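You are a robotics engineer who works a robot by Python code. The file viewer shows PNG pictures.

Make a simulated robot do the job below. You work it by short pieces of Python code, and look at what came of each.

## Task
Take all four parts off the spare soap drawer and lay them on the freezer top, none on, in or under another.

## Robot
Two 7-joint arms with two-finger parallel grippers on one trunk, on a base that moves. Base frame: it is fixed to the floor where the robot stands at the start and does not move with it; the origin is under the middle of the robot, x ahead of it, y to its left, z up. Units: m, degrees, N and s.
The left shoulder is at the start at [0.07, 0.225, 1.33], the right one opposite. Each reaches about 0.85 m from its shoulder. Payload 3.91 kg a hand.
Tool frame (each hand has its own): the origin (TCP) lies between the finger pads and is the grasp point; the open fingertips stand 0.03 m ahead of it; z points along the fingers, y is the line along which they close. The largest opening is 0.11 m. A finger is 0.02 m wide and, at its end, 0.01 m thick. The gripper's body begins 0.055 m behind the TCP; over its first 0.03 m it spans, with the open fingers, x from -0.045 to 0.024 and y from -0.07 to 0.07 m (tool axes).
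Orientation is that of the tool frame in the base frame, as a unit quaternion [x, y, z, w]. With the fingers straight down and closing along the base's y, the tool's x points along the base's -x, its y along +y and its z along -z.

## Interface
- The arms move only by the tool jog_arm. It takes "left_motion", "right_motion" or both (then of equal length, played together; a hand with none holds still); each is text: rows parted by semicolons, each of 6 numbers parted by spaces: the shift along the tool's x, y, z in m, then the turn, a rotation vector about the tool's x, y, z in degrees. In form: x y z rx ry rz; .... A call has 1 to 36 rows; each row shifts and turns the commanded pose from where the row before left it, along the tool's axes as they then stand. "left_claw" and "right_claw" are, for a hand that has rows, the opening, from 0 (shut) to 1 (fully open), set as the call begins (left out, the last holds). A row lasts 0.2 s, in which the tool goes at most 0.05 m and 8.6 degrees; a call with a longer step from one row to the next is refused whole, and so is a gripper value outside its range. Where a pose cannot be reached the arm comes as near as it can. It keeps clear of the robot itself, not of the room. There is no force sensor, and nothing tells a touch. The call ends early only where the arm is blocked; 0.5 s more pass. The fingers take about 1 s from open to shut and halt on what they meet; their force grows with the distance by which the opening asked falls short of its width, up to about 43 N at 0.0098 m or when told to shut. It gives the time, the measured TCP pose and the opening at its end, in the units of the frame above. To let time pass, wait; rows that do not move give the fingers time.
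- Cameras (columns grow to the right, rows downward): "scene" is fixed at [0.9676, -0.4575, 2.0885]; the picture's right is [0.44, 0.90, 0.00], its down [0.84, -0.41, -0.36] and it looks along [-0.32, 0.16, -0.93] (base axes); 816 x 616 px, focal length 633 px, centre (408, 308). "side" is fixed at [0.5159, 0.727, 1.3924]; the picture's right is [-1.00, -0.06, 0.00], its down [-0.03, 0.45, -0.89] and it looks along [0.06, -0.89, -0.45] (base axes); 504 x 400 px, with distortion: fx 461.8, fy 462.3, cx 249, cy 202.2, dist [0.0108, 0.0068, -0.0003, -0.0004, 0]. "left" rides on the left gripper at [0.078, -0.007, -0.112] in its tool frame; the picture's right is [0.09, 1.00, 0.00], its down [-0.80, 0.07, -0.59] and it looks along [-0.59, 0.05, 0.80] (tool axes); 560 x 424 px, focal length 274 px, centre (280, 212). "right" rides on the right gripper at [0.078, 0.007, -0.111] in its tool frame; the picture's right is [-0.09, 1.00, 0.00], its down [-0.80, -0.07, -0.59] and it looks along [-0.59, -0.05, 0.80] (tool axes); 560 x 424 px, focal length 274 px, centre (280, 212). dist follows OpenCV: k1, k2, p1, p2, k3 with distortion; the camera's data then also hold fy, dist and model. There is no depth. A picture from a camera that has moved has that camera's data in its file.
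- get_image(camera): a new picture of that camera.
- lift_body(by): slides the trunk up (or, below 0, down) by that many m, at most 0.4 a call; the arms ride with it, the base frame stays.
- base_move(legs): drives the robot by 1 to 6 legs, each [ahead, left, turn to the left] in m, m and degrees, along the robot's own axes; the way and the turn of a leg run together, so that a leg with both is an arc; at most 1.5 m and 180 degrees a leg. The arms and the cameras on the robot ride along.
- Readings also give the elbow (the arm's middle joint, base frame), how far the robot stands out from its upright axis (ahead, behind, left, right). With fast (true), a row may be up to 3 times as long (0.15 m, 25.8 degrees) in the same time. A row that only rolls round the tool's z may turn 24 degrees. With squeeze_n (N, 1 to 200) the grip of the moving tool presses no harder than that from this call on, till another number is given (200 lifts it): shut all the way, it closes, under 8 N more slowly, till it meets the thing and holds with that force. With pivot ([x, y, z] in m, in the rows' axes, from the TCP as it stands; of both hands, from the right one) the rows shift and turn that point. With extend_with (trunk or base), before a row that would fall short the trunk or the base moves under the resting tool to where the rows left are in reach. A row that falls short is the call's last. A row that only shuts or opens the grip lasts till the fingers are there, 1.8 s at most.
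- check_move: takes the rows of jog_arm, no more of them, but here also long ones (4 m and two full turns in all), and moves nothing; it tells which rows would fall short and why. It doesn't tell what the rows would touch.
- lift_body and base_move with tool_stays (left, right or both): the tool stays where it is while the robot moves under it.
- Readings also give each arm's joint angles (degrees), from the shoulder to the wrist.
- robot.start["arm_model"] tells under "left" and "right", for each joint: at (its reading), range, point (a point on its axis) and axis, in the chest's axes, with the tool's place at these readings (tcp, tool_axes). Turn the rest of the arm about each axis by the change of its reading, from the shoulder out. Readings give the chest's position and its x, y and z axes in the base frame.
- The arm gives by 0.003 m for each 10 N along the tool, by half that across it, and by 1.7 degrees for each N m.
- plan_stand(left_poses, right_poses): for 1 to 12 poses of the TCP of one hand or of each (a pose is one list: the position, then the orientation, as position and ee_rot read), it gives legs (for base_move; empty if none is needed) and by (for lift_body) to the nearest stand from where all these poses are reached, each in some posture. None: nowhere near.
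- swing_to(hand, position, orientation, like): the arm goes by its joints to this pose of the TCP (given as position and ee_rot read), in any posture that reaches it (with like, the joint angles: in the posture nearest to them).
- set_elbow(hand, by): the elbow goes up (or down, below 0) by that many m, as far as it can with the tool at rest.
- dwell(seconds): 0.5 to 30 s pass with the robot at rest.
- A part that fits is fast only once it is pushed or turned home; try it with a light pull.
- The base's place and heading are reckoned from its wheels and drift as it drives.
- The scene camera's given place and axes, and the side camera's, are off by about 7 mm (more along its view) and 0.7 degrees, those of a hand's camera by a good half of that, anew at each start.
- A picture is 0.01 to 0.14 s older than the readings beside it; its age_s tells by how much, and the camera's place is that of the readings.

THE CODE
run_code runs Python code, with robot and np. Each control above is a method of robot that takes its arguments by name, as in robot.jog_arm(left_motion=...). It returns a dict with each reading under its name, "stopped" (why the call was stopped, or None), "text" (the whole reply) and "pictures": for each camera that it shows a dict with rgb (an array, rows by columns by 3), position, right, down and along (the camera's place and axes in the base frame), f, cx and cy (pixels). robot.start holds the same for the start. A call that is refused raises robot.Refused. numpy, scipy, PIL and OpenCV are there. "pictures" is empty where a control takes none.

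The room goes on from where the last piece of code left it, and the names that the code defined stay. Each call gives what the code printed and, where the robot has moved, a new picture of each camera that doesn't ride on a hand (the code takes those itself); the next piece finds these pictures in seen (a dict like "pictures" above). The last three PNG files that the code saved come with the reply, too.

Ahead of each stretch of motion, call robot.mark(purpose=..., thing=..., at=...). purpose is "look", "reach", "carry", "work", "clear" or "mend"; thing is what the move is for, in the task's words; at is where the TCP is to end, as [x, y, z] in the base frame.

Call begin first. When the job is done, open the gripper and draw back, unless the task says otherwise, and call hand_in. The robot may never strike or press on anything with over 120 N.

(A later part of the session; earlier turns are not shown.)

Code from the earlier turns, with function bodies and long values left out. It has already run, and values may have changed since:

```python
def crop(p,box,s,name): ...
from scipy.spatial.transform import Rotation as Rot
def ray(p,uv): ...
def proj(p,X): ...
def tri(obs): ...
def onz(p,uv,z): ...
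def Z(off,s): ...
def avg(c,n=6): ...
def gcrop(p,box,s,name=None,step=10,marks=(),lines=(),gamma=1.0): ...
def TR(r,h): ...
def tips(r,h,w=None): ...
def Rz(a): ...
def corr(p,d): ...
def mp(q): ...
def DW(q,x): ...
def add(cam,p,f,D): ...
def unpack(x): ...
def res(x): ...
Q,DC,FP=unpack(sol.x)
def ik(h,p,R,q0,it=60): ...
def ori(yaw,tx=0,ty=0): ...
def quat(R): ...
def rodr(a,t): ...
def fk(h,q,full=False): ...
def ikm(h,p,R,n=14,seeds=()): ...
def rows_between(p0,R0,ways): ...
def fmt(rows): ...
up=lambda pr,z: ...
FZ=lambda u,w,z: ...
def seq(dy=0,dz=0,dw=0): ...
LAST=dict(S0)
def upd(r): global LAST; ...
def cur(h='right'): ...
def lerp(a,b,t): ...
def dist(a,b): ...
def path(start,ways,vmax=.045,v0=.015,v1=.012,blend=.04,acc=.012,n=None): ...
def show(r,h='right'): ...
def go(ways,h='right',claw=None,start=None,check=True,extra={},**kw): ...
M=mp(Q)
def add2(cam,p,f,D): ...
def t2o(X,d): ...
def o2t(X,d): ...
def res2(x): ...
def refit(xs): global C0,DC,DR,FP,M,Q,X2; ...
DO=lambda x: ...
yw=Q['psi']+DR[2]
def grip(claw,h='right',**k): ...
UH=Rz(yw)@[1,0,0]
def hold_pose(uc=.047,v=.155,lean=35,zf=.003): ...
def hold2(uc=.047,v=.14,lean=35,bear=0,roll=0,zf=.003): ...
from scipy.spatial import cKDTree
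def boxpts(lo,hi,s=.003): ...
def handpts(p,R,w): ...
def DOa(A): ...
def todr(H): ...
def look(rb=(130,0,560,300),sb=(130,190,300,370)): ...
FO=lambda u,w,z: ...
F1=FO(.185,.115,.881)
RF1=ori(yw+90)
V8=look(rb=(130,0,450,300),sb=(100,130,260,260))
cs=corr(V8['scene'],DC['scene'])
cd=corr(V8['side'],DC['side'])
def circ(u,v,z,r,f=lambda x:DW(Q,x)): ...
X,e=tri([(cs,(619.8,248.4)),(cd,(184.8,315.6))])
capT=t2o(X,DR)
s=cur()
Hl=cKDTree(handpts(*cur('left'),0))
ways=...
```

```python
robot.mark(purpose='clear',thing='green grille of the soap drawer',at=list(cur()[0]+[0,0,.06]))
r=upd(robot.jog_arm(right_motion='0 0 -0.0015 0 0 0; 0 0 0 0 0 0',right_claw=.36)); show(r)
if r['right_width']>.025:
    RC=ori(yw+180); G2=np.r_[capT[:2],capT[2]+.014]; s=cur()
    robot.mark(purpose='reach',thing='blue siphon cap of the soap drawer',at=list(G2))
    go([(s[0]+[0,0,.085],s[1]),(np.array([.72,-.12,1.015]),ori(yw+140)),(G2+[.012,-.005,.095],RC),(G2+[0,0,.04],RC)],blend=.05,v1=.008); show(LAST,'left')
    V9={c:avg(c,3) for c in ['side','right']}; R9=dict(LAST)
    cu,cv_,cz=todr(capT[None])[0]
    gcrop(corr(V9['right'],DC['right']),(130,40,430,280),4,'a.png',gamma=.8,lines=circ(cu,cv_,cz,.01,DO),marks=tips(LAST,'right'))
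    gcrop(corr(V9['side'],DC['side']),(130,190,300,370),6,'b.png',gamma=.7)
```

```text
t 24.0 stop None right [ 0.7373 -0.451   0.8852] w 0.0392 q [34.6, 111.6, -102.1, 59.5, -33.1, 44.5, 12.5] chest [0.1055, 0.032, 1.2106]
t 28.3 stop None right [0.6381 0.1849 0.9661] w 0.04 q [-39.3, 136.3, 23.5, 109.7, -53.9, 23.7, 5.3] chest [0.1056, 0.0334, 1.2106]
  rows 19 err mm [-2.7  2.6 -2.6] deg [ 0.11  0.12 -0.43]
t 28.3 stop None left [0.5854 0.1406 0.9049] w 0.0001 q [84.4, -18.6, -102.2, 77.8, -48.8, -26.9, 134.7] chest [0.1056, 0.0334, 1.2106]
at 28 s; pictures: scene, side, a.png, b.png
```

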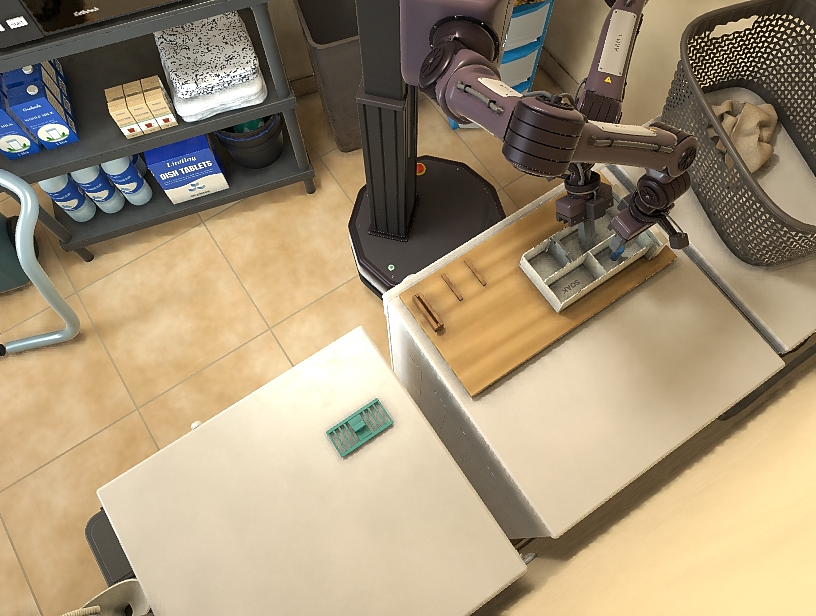

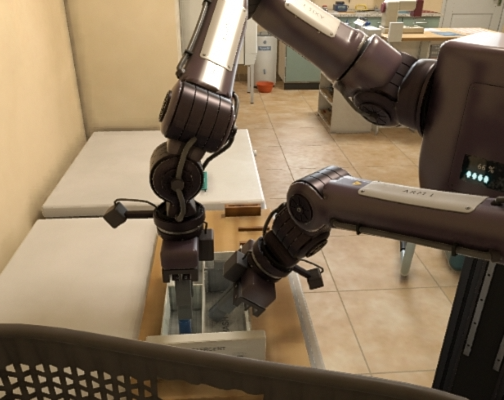

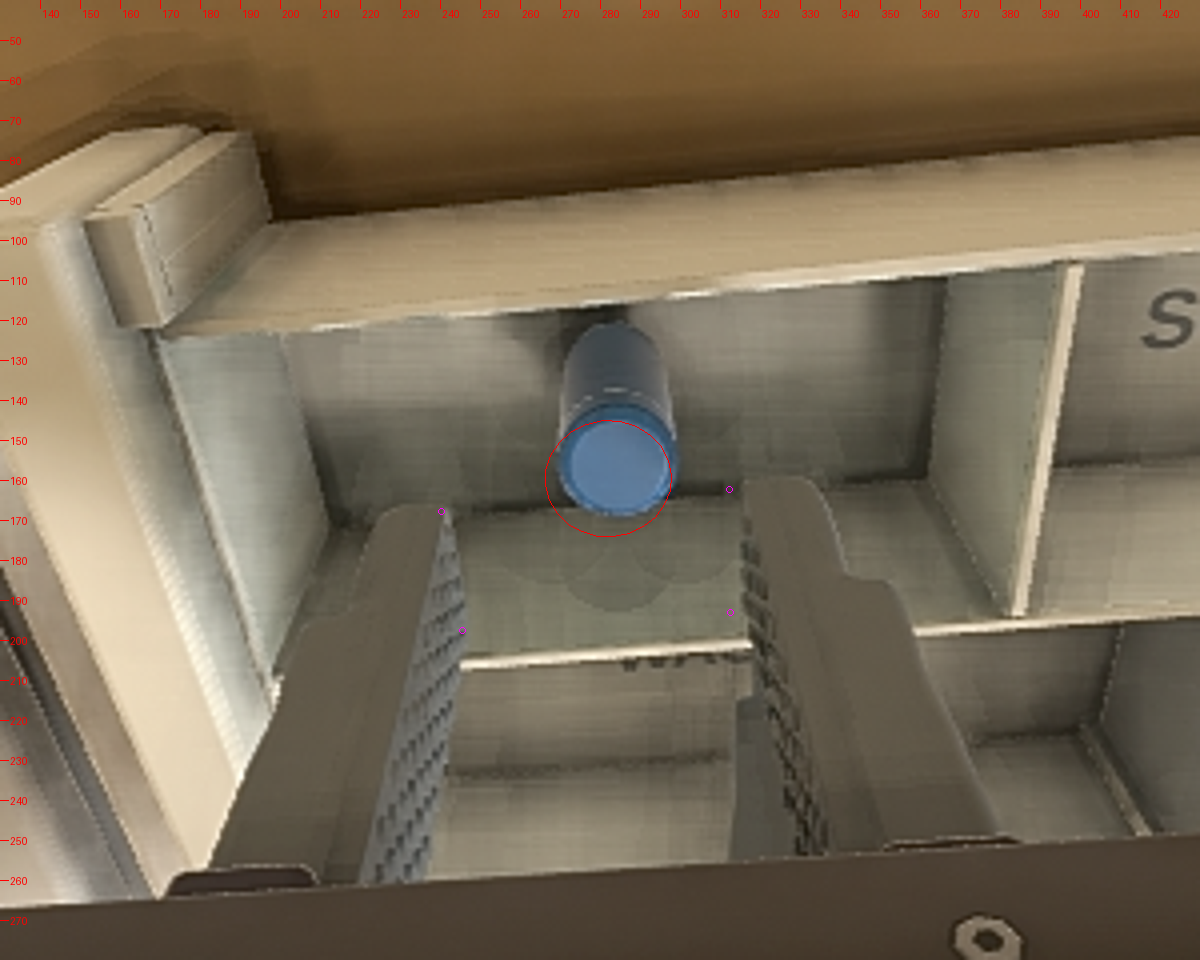

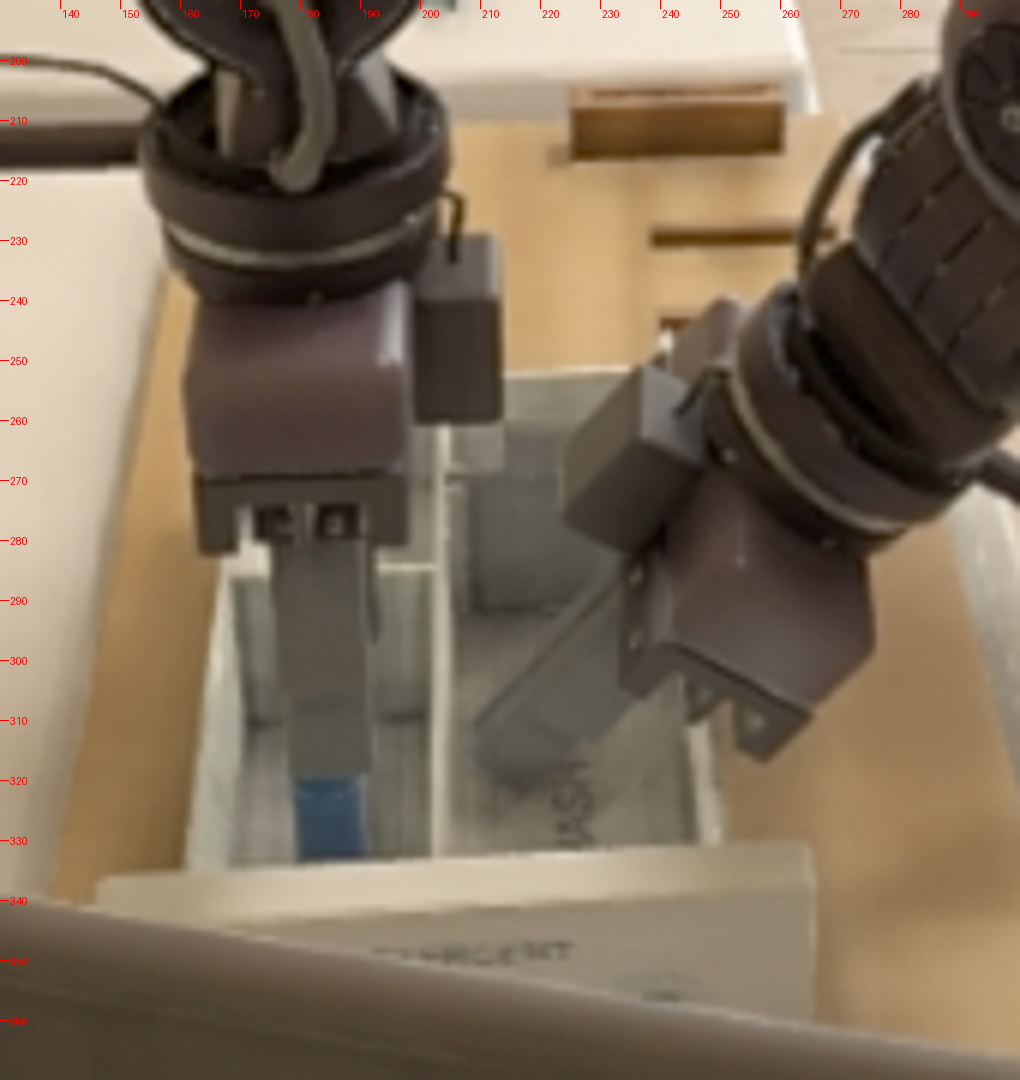

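```python
G2=G2+UH*.001
go([(G2+[0,0,.02],RC),(G2,RC)],vmax=.02,v1=.006,acc=.006,blend=.01)
V10={c:avg(c,3) for c in ['side','right']}
gcrop(corr(V10['right'],DC['right']),(200,110,370,270),6,'a.png',gamma=.7,lines=circ(cu,cv_,cz,.01,DO),marks=tips(LAST,'right'))
gcrop(corr(V10['side'],DC['side']),(130,190,300,370),6,'b.png',gamma=.7)
```

```text
t 29.4 stop None right [0.6416 0.1808 0.9283] w 0.04 q [-44.9, 136.2, 22.5, 108.3, -49.9, 19.9, 4.6] chest [0.1057, 0.0334, 1.2106]
  rows 3 err mm [-0.2 -1.6 -0.4] deg [0.22 0.13 0.15]
at 29 s; pictures: scene, side, a.png, b.png
```

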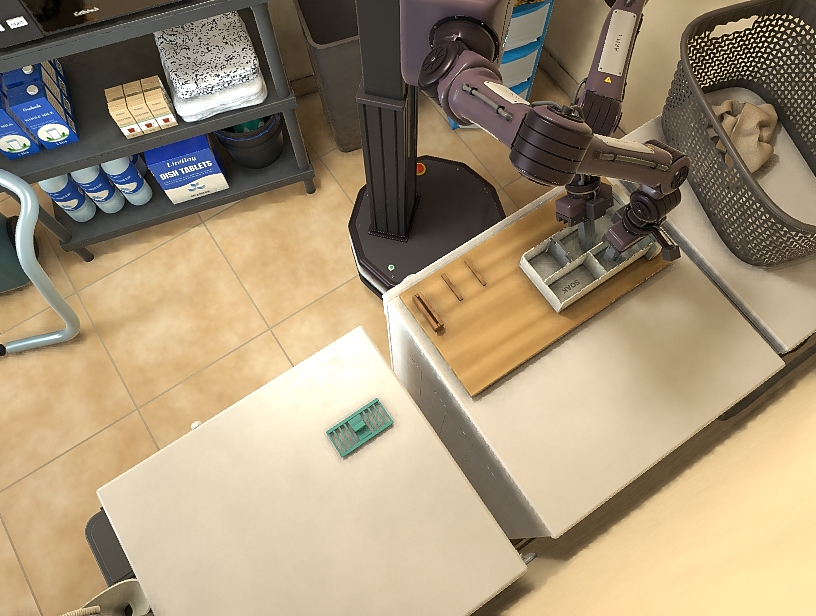

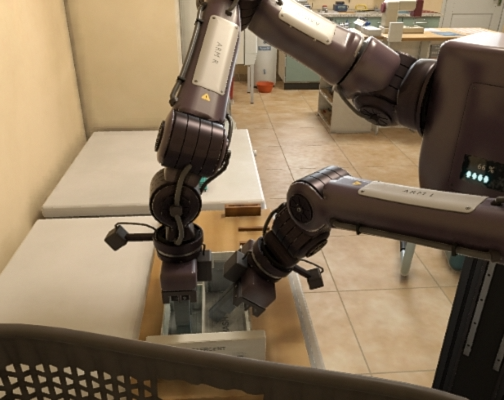

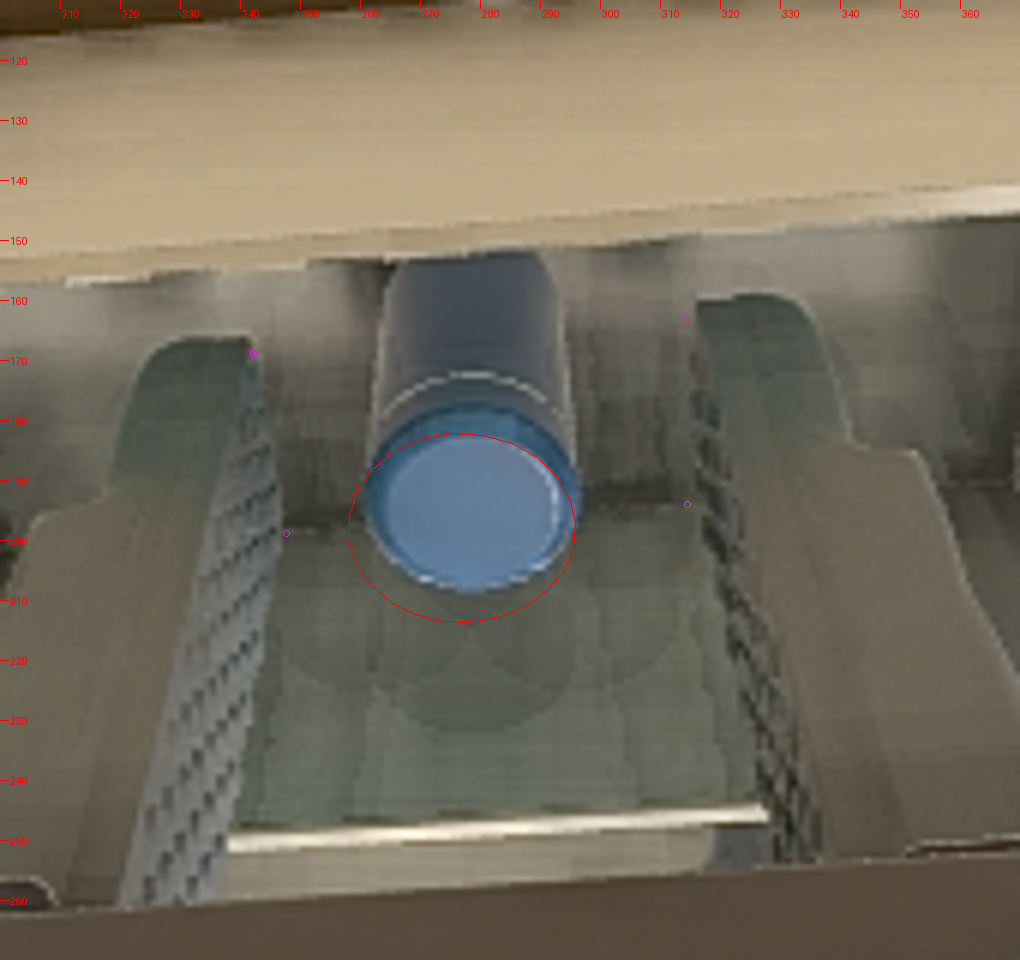

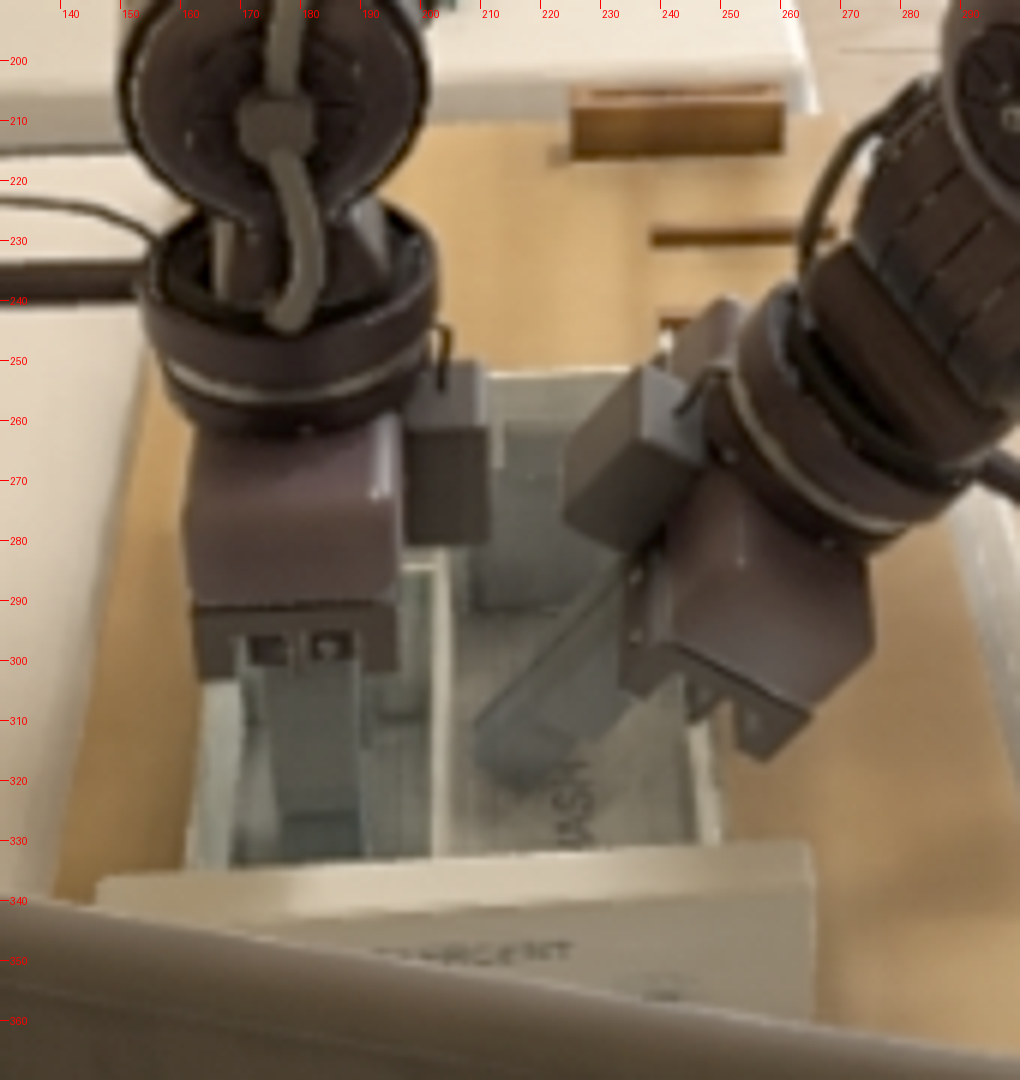

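```python
robot.mark(purpose='work',thing='blue siphon cap of the soap drawer',at=list(G2+[0,0,.045]))
r=upd(robot.jog_arm(right_motion='0 -0.0007 0 0 0 0; 0 0 0 0 0 0',right_claw=0)); show(r)
if r['right_width']>.021: r=grip(0)
zc=cur()[0][2]; s=cur()
go([(s[0]+[0,0,.02],s[1])],vmax=.005,v0=.003,v1=.005); show(LAST,'left')
V11=look(rb=(130,40,430,280))
```

```text
t 30.3 stop None right [0.6421 0.1812 0.9285] w 0.0181 q [-45.0, 136.3, 22.5, 108.1, -49.9, 20.0, 4.5] chest [0.1057, 0.0335, 1.2106]
t 31.6 stop None right [0.6427 0.1802 0.9479] w 0.0181 q [-41.9, 136.3, 22.6, 108.7, -51.8, 22.1, 4.3] chest [0.1056, 0.0332, 1.2106]
  rows 5 err mm [ 0.6 -1.  -0.6] deg [0. 0. 0.]
t 31.6 stop None left [0.5855 0.1406 0.9049] w 0.0001 q [84.4, -18.5, -102.2, 77.8, -48.7, -26.8, 134.7] chest [0.1056, 0.0332, 1.2106]
at 32 s; pictures: scene, side, a.png, b.png
```

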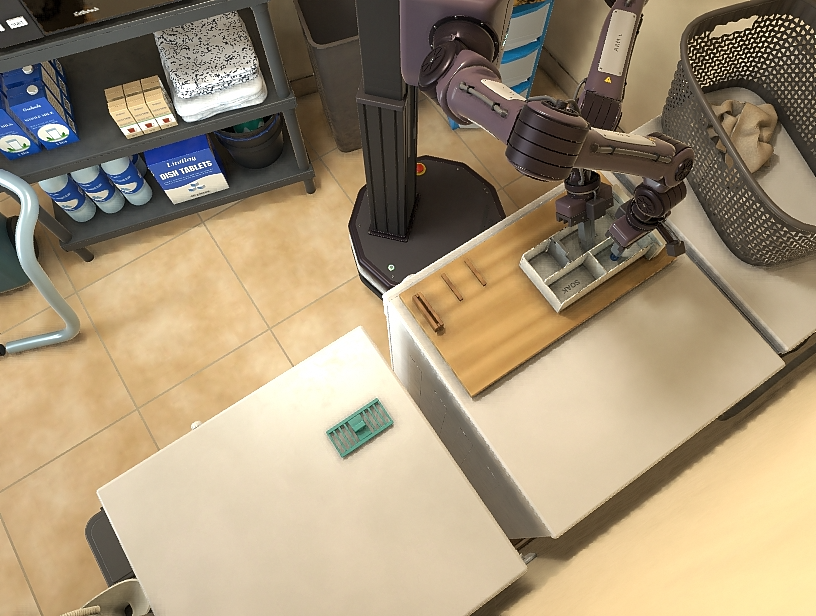

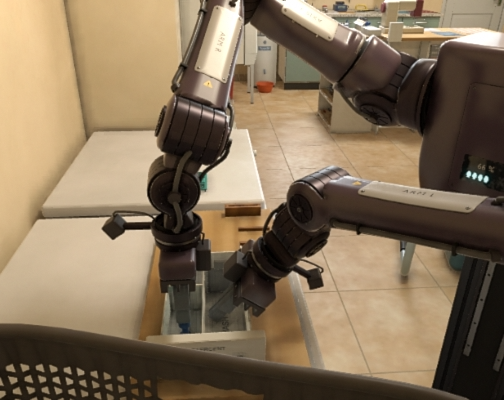

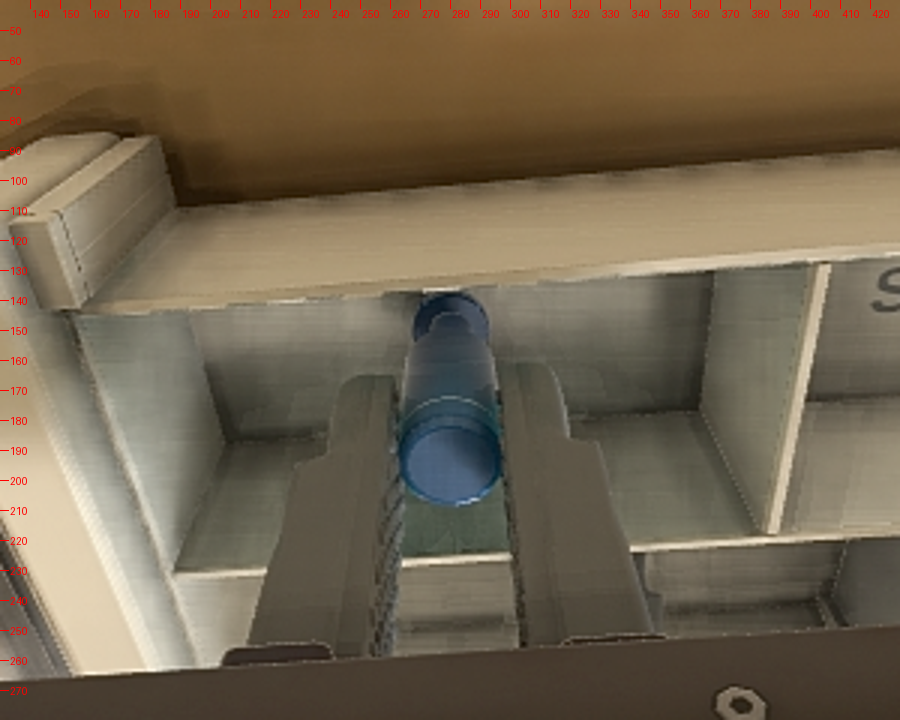

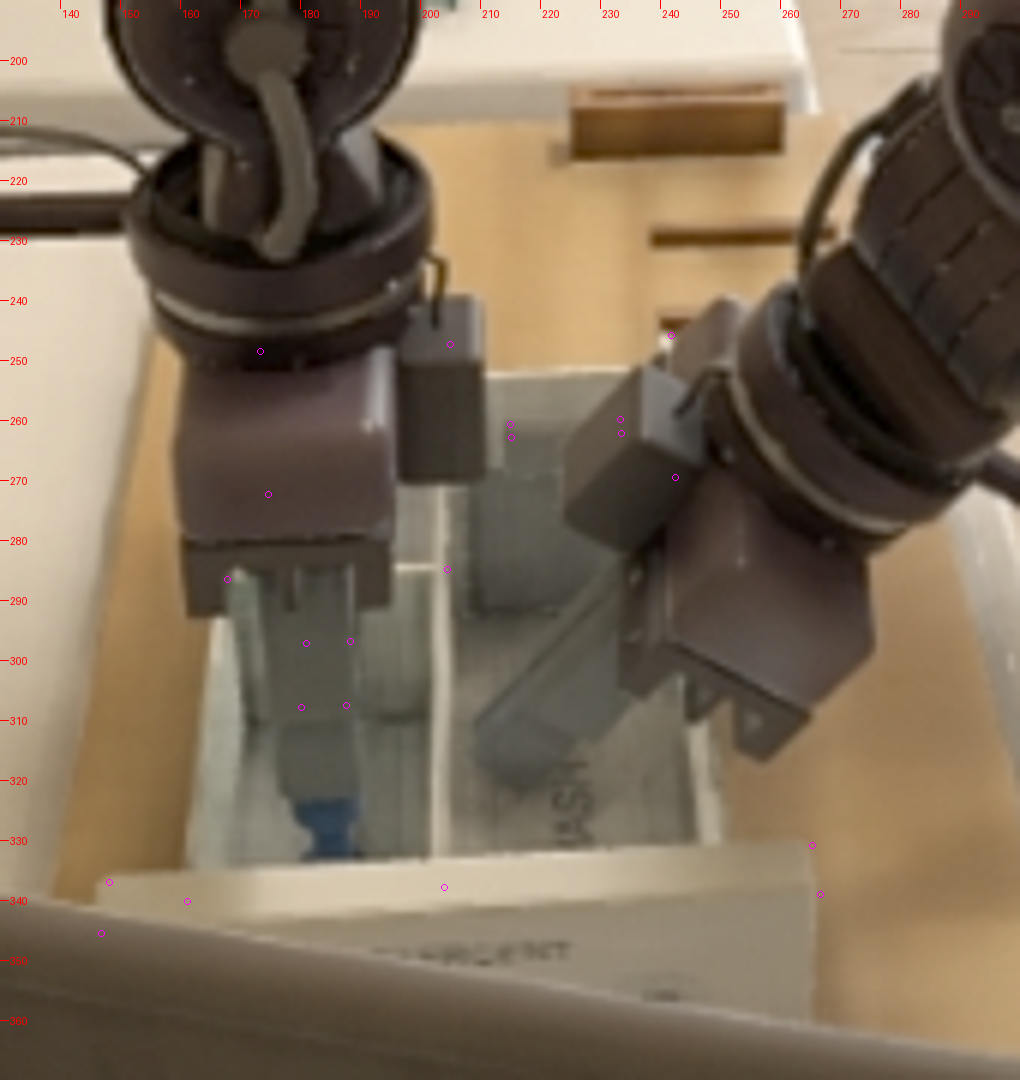

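```python
s=cur()
robot.mark(purpose='work',thing='blue siphon cap of the soap drawer',at=list(s[0]+[0,0,.06]))
go([(s[0]+[0,0,.06],s[1])],vmax=.025,v0=.008,v1=.015,acc=.006)
V12={c:avg(c,3) for c in ['side','right','scene','left']}
gcrop(corr(V12['right'],DC['right']),(220,70,340,230),7,'a.png',gamma=.7)
gcrop(corr(V12['side'],DC['side']),(150,255,230,350),11,'b.png',gamma=.7)
gcrop(corr(V12['scene'],DC['scene']),(585,205,665,280),12,'c.png',gamma=.7)
```

```text
t 32.9 stop None right [0.6427 0.1826 1.0082] w 0.0181 q [-35.1, 134.3, 26.6, 108.8, -61.3, 27.4, 1.5] chest [0.1055, 0.0333, 1.2107]
  rows 4 err mm [0.  2.4 0.3] deg [0. 0. 0.]
at 33 s; pictures: scene, side, a.png, b.png, c.png
```

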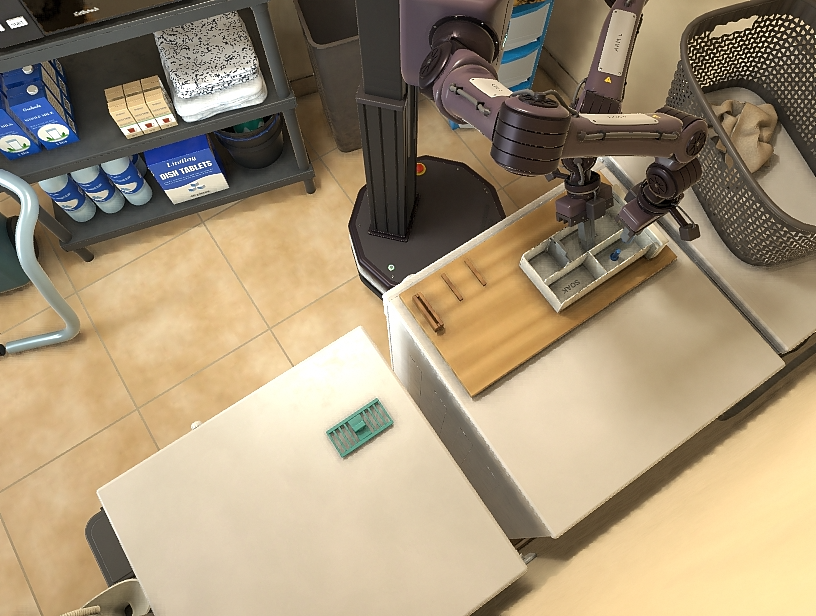

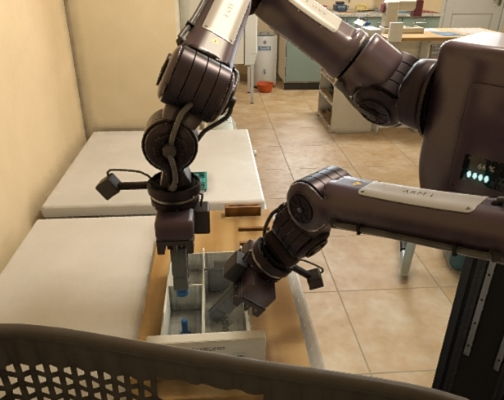

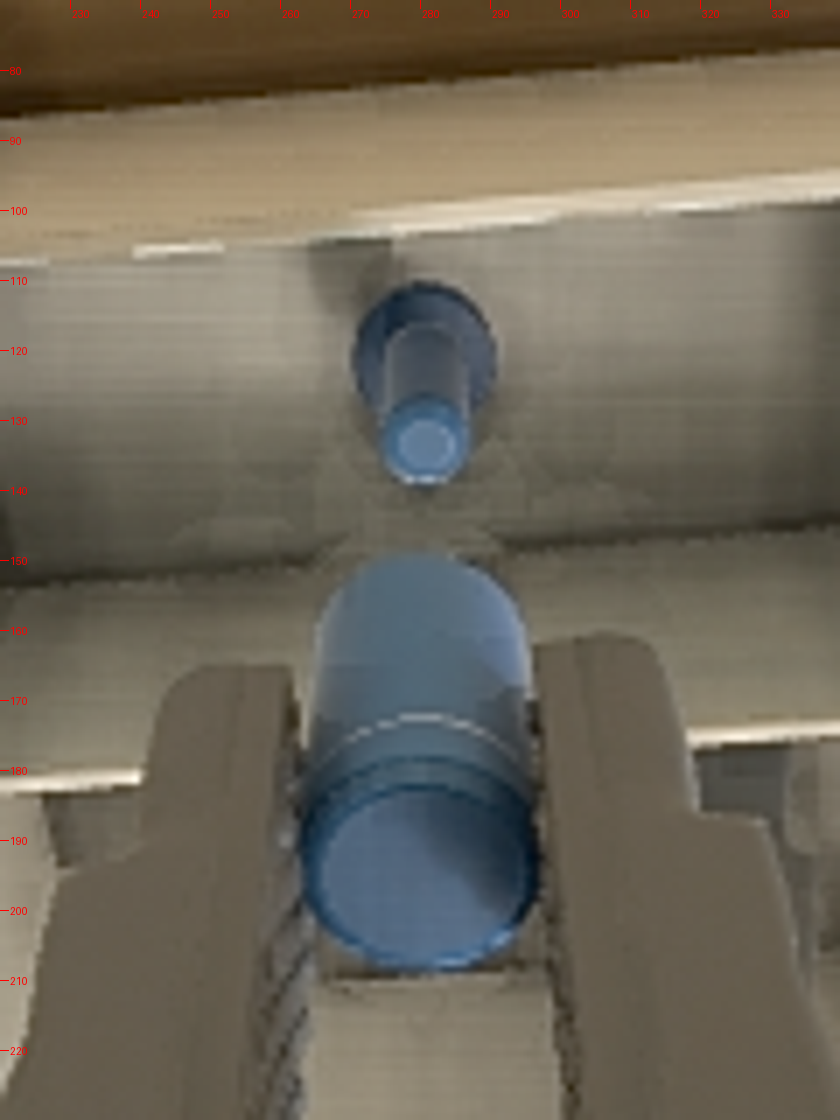

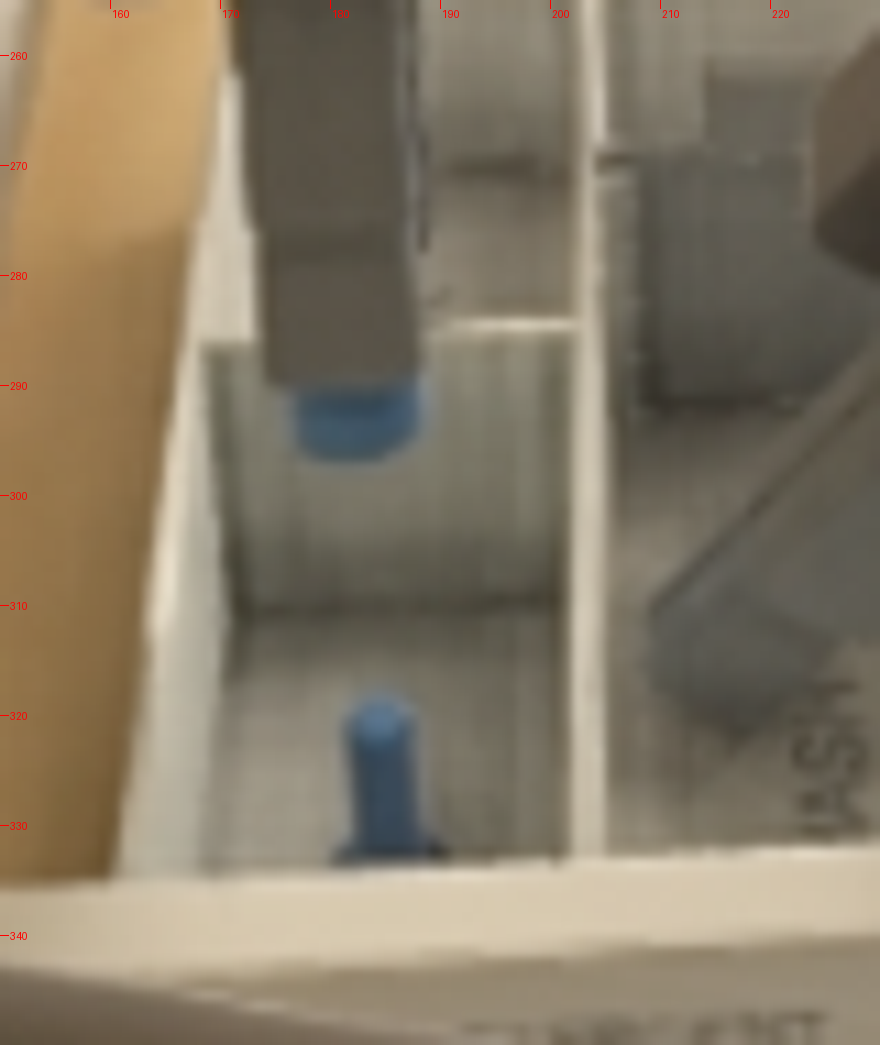

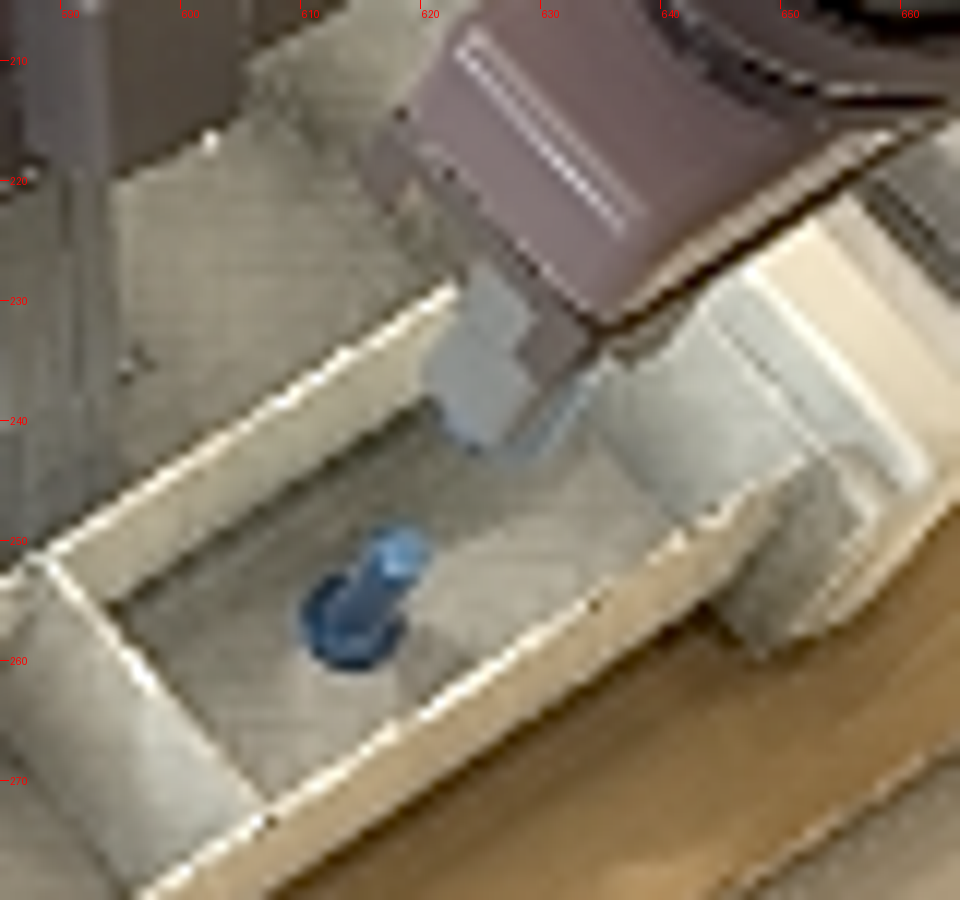

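```python
s=cur(); cd=corr(V12['side'],DC['side']); ct=o2t(s[0],DR)
for dz in(.046,.049,.052,.055): print(dz,proj(cd,ct+[0,.009,-dz]).round(1),'tip',proj(cd,ct+[0,.009+.009,-.03]).round(1))
F2=FO(.275,.06,.8895); RF2=ori(yw+140)
ways=[(np.array([.72,-.08,1.015]),ori(yw+160)),(np.r_[F2[:2],.96],RF2),(F2,RF2)]
t=robot.check_move(right_motion=fmt(rows_between(*s,ways)))['text']; print(t)
```

```text
0.046 [180.7 294.6] tip [178.8 289.6]
0.049 [180.8 296.2] tip [178.8 289.6]
0.052 [180.9 297.8] tip [178.8 289.6]
0.055 [181.  299.4] tip [178.8 289.6]
every row is in reach
at 33 s; pictures: scene, side
```

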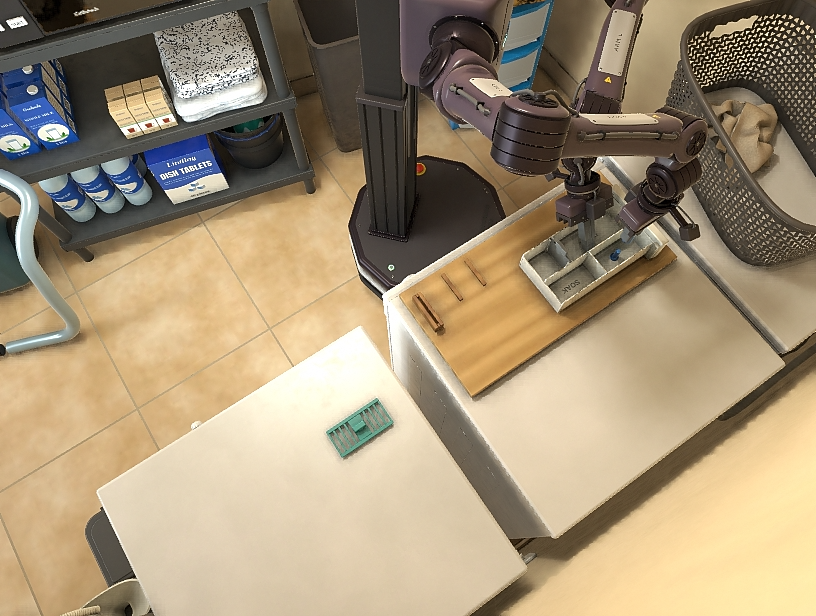

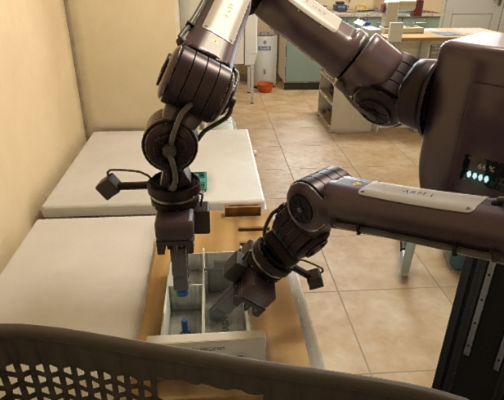

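```python
F2=FO(.275,.06,.889); ways=[(np.array([.72,-.08,1.015]),ori(yw+160)),(np.r_[F2[:2],.96],RF2),(F2,RF2)]
robot.mark(purpose='carry',thing='blue siphon cap of the soap drawer',at=list(F2))
go(ways,v1=.003,acc=.008,blend=.06); show(LAST,'left')
V13={c:avg(c,3) for c in ['side','right','scene']}
gcrop(corr(V13['right'],DC['right']),(200,90,360,240),6,'a.png',gamma=.9)
gcrop(corr(V13['side'],DC['side']),(130,150,230,220),11,'b.png',gamma=.9)
gcrop(corr(V13['side'],DC['side']),(160,235,260,320),12,'c.png',gamma=.7,marks=[DW(Q,x) for x in M.values()])
```

```text
t 36.9 stop None right [ 0.8213 -0.3817  0.8944] w 0.0181 q [5.1, 100.9, -62.7, 44.5, -48.8, 46.2, -42.3] chest [0.1056, 0.032, 1.2112]
  rows 19 err mm [ 3.4 -0.1  5.2] deg [ 0.14 -0.76  0.31]
t 36.9 stop None left [0.5855 0.1407 0.9049] w 0.0001 q [84.3, -18.3, -102.3, 77.8, -48.3, -26.7, 134.5] chest [0.1056, 0.032, 1.2112]
at 37 s; pictures: scene, side, a.png, b.png, c.png
```

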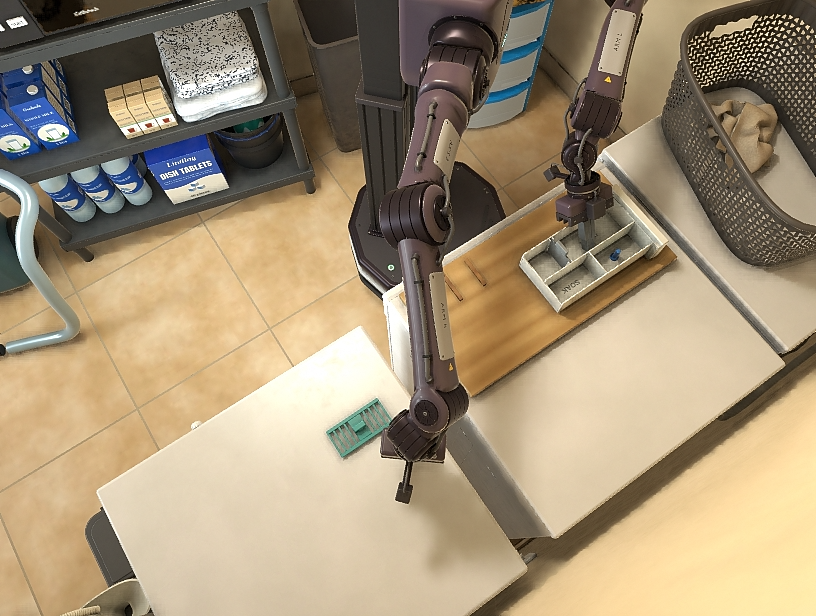

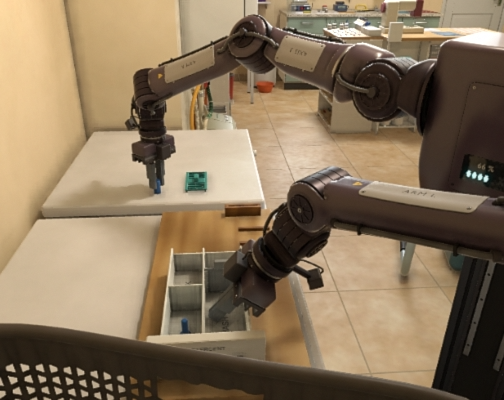

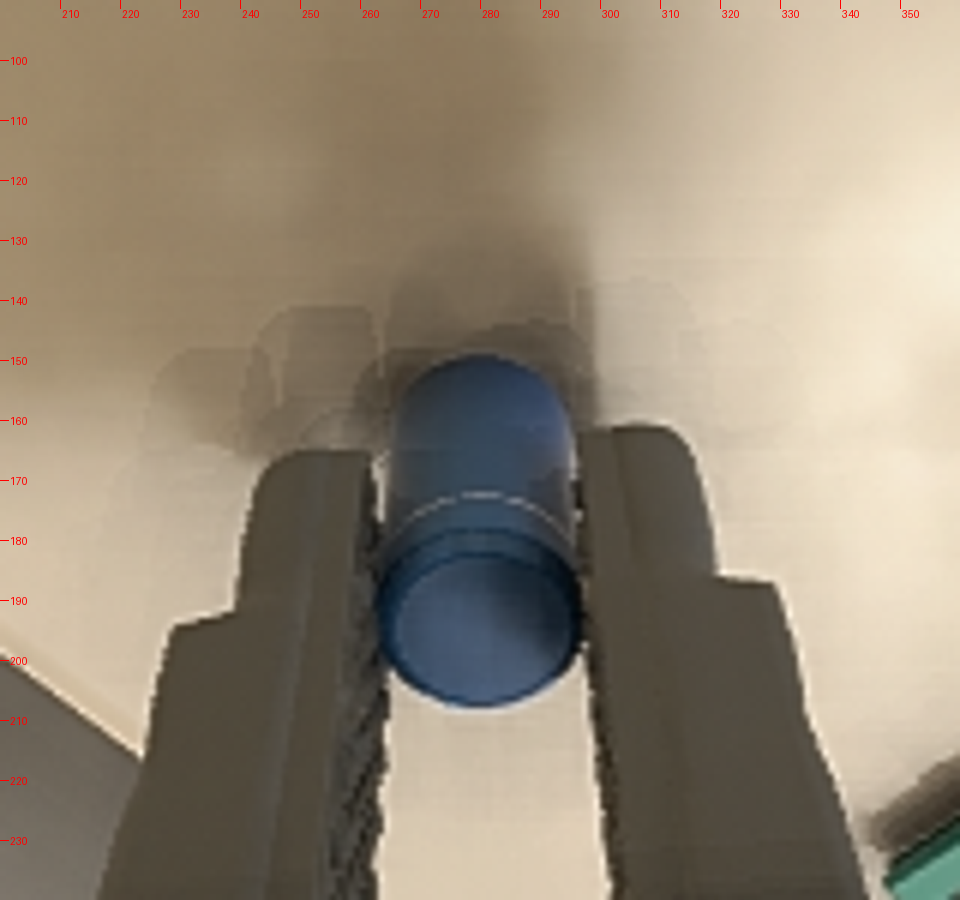

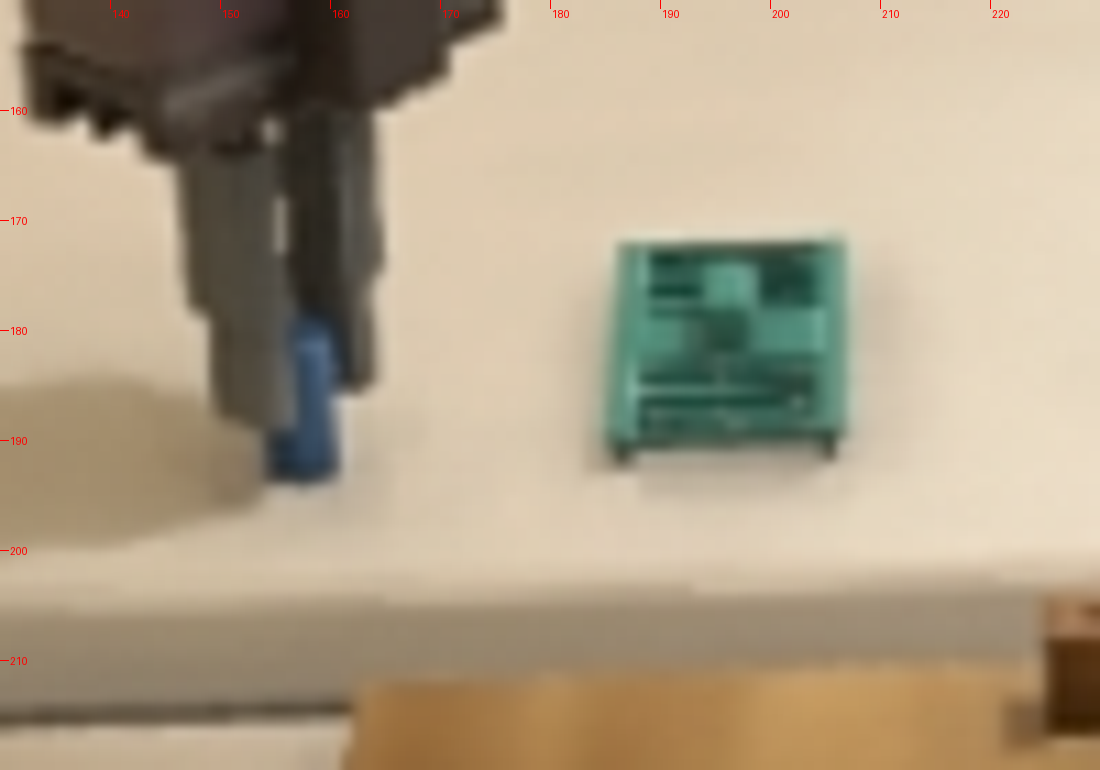

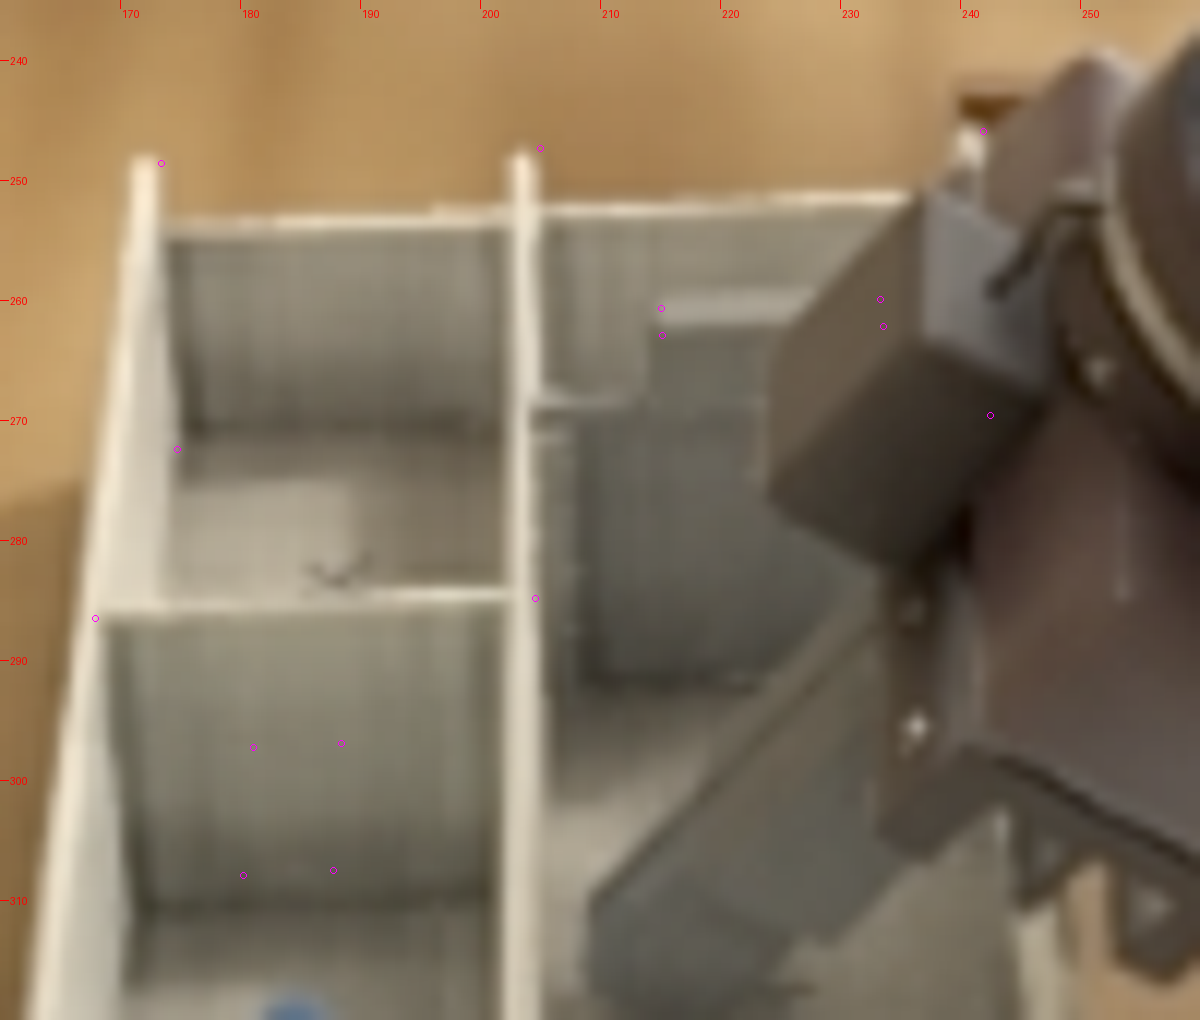

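```python
r=upd(robot.jog_arm(right_motion='0 0 0.0015 0 0 0; 0 0 0.0015 0 0 0')); show(r); print(np.degrees(Rot.from_matrix(cur()[1]@RF2.T).as_rotvec()).round(2))
V14={c:avg(c,3) for c in ['side','right']}
gcrop(corr(V14['right'],DC['right']),(200,90,360,240),6,'a.png',gamma=.9)
gcrop(corr(V14['side'],DC['side']),(130,150,230,220),11,'b.png',gamma=.9)
```

```text
t 37.5 stop None right [ 0.8213 -0.3818  0.8944] w 0.0181 q [4.6, 100.7, -62.4, 44.1, -48.7, 46.5, -42.3] chest [0.103, 0.0323, 1.2101]
[ 0.25 -0.79  0.31]
at 38 s; pictures: scene, side, a.png, b.png
```

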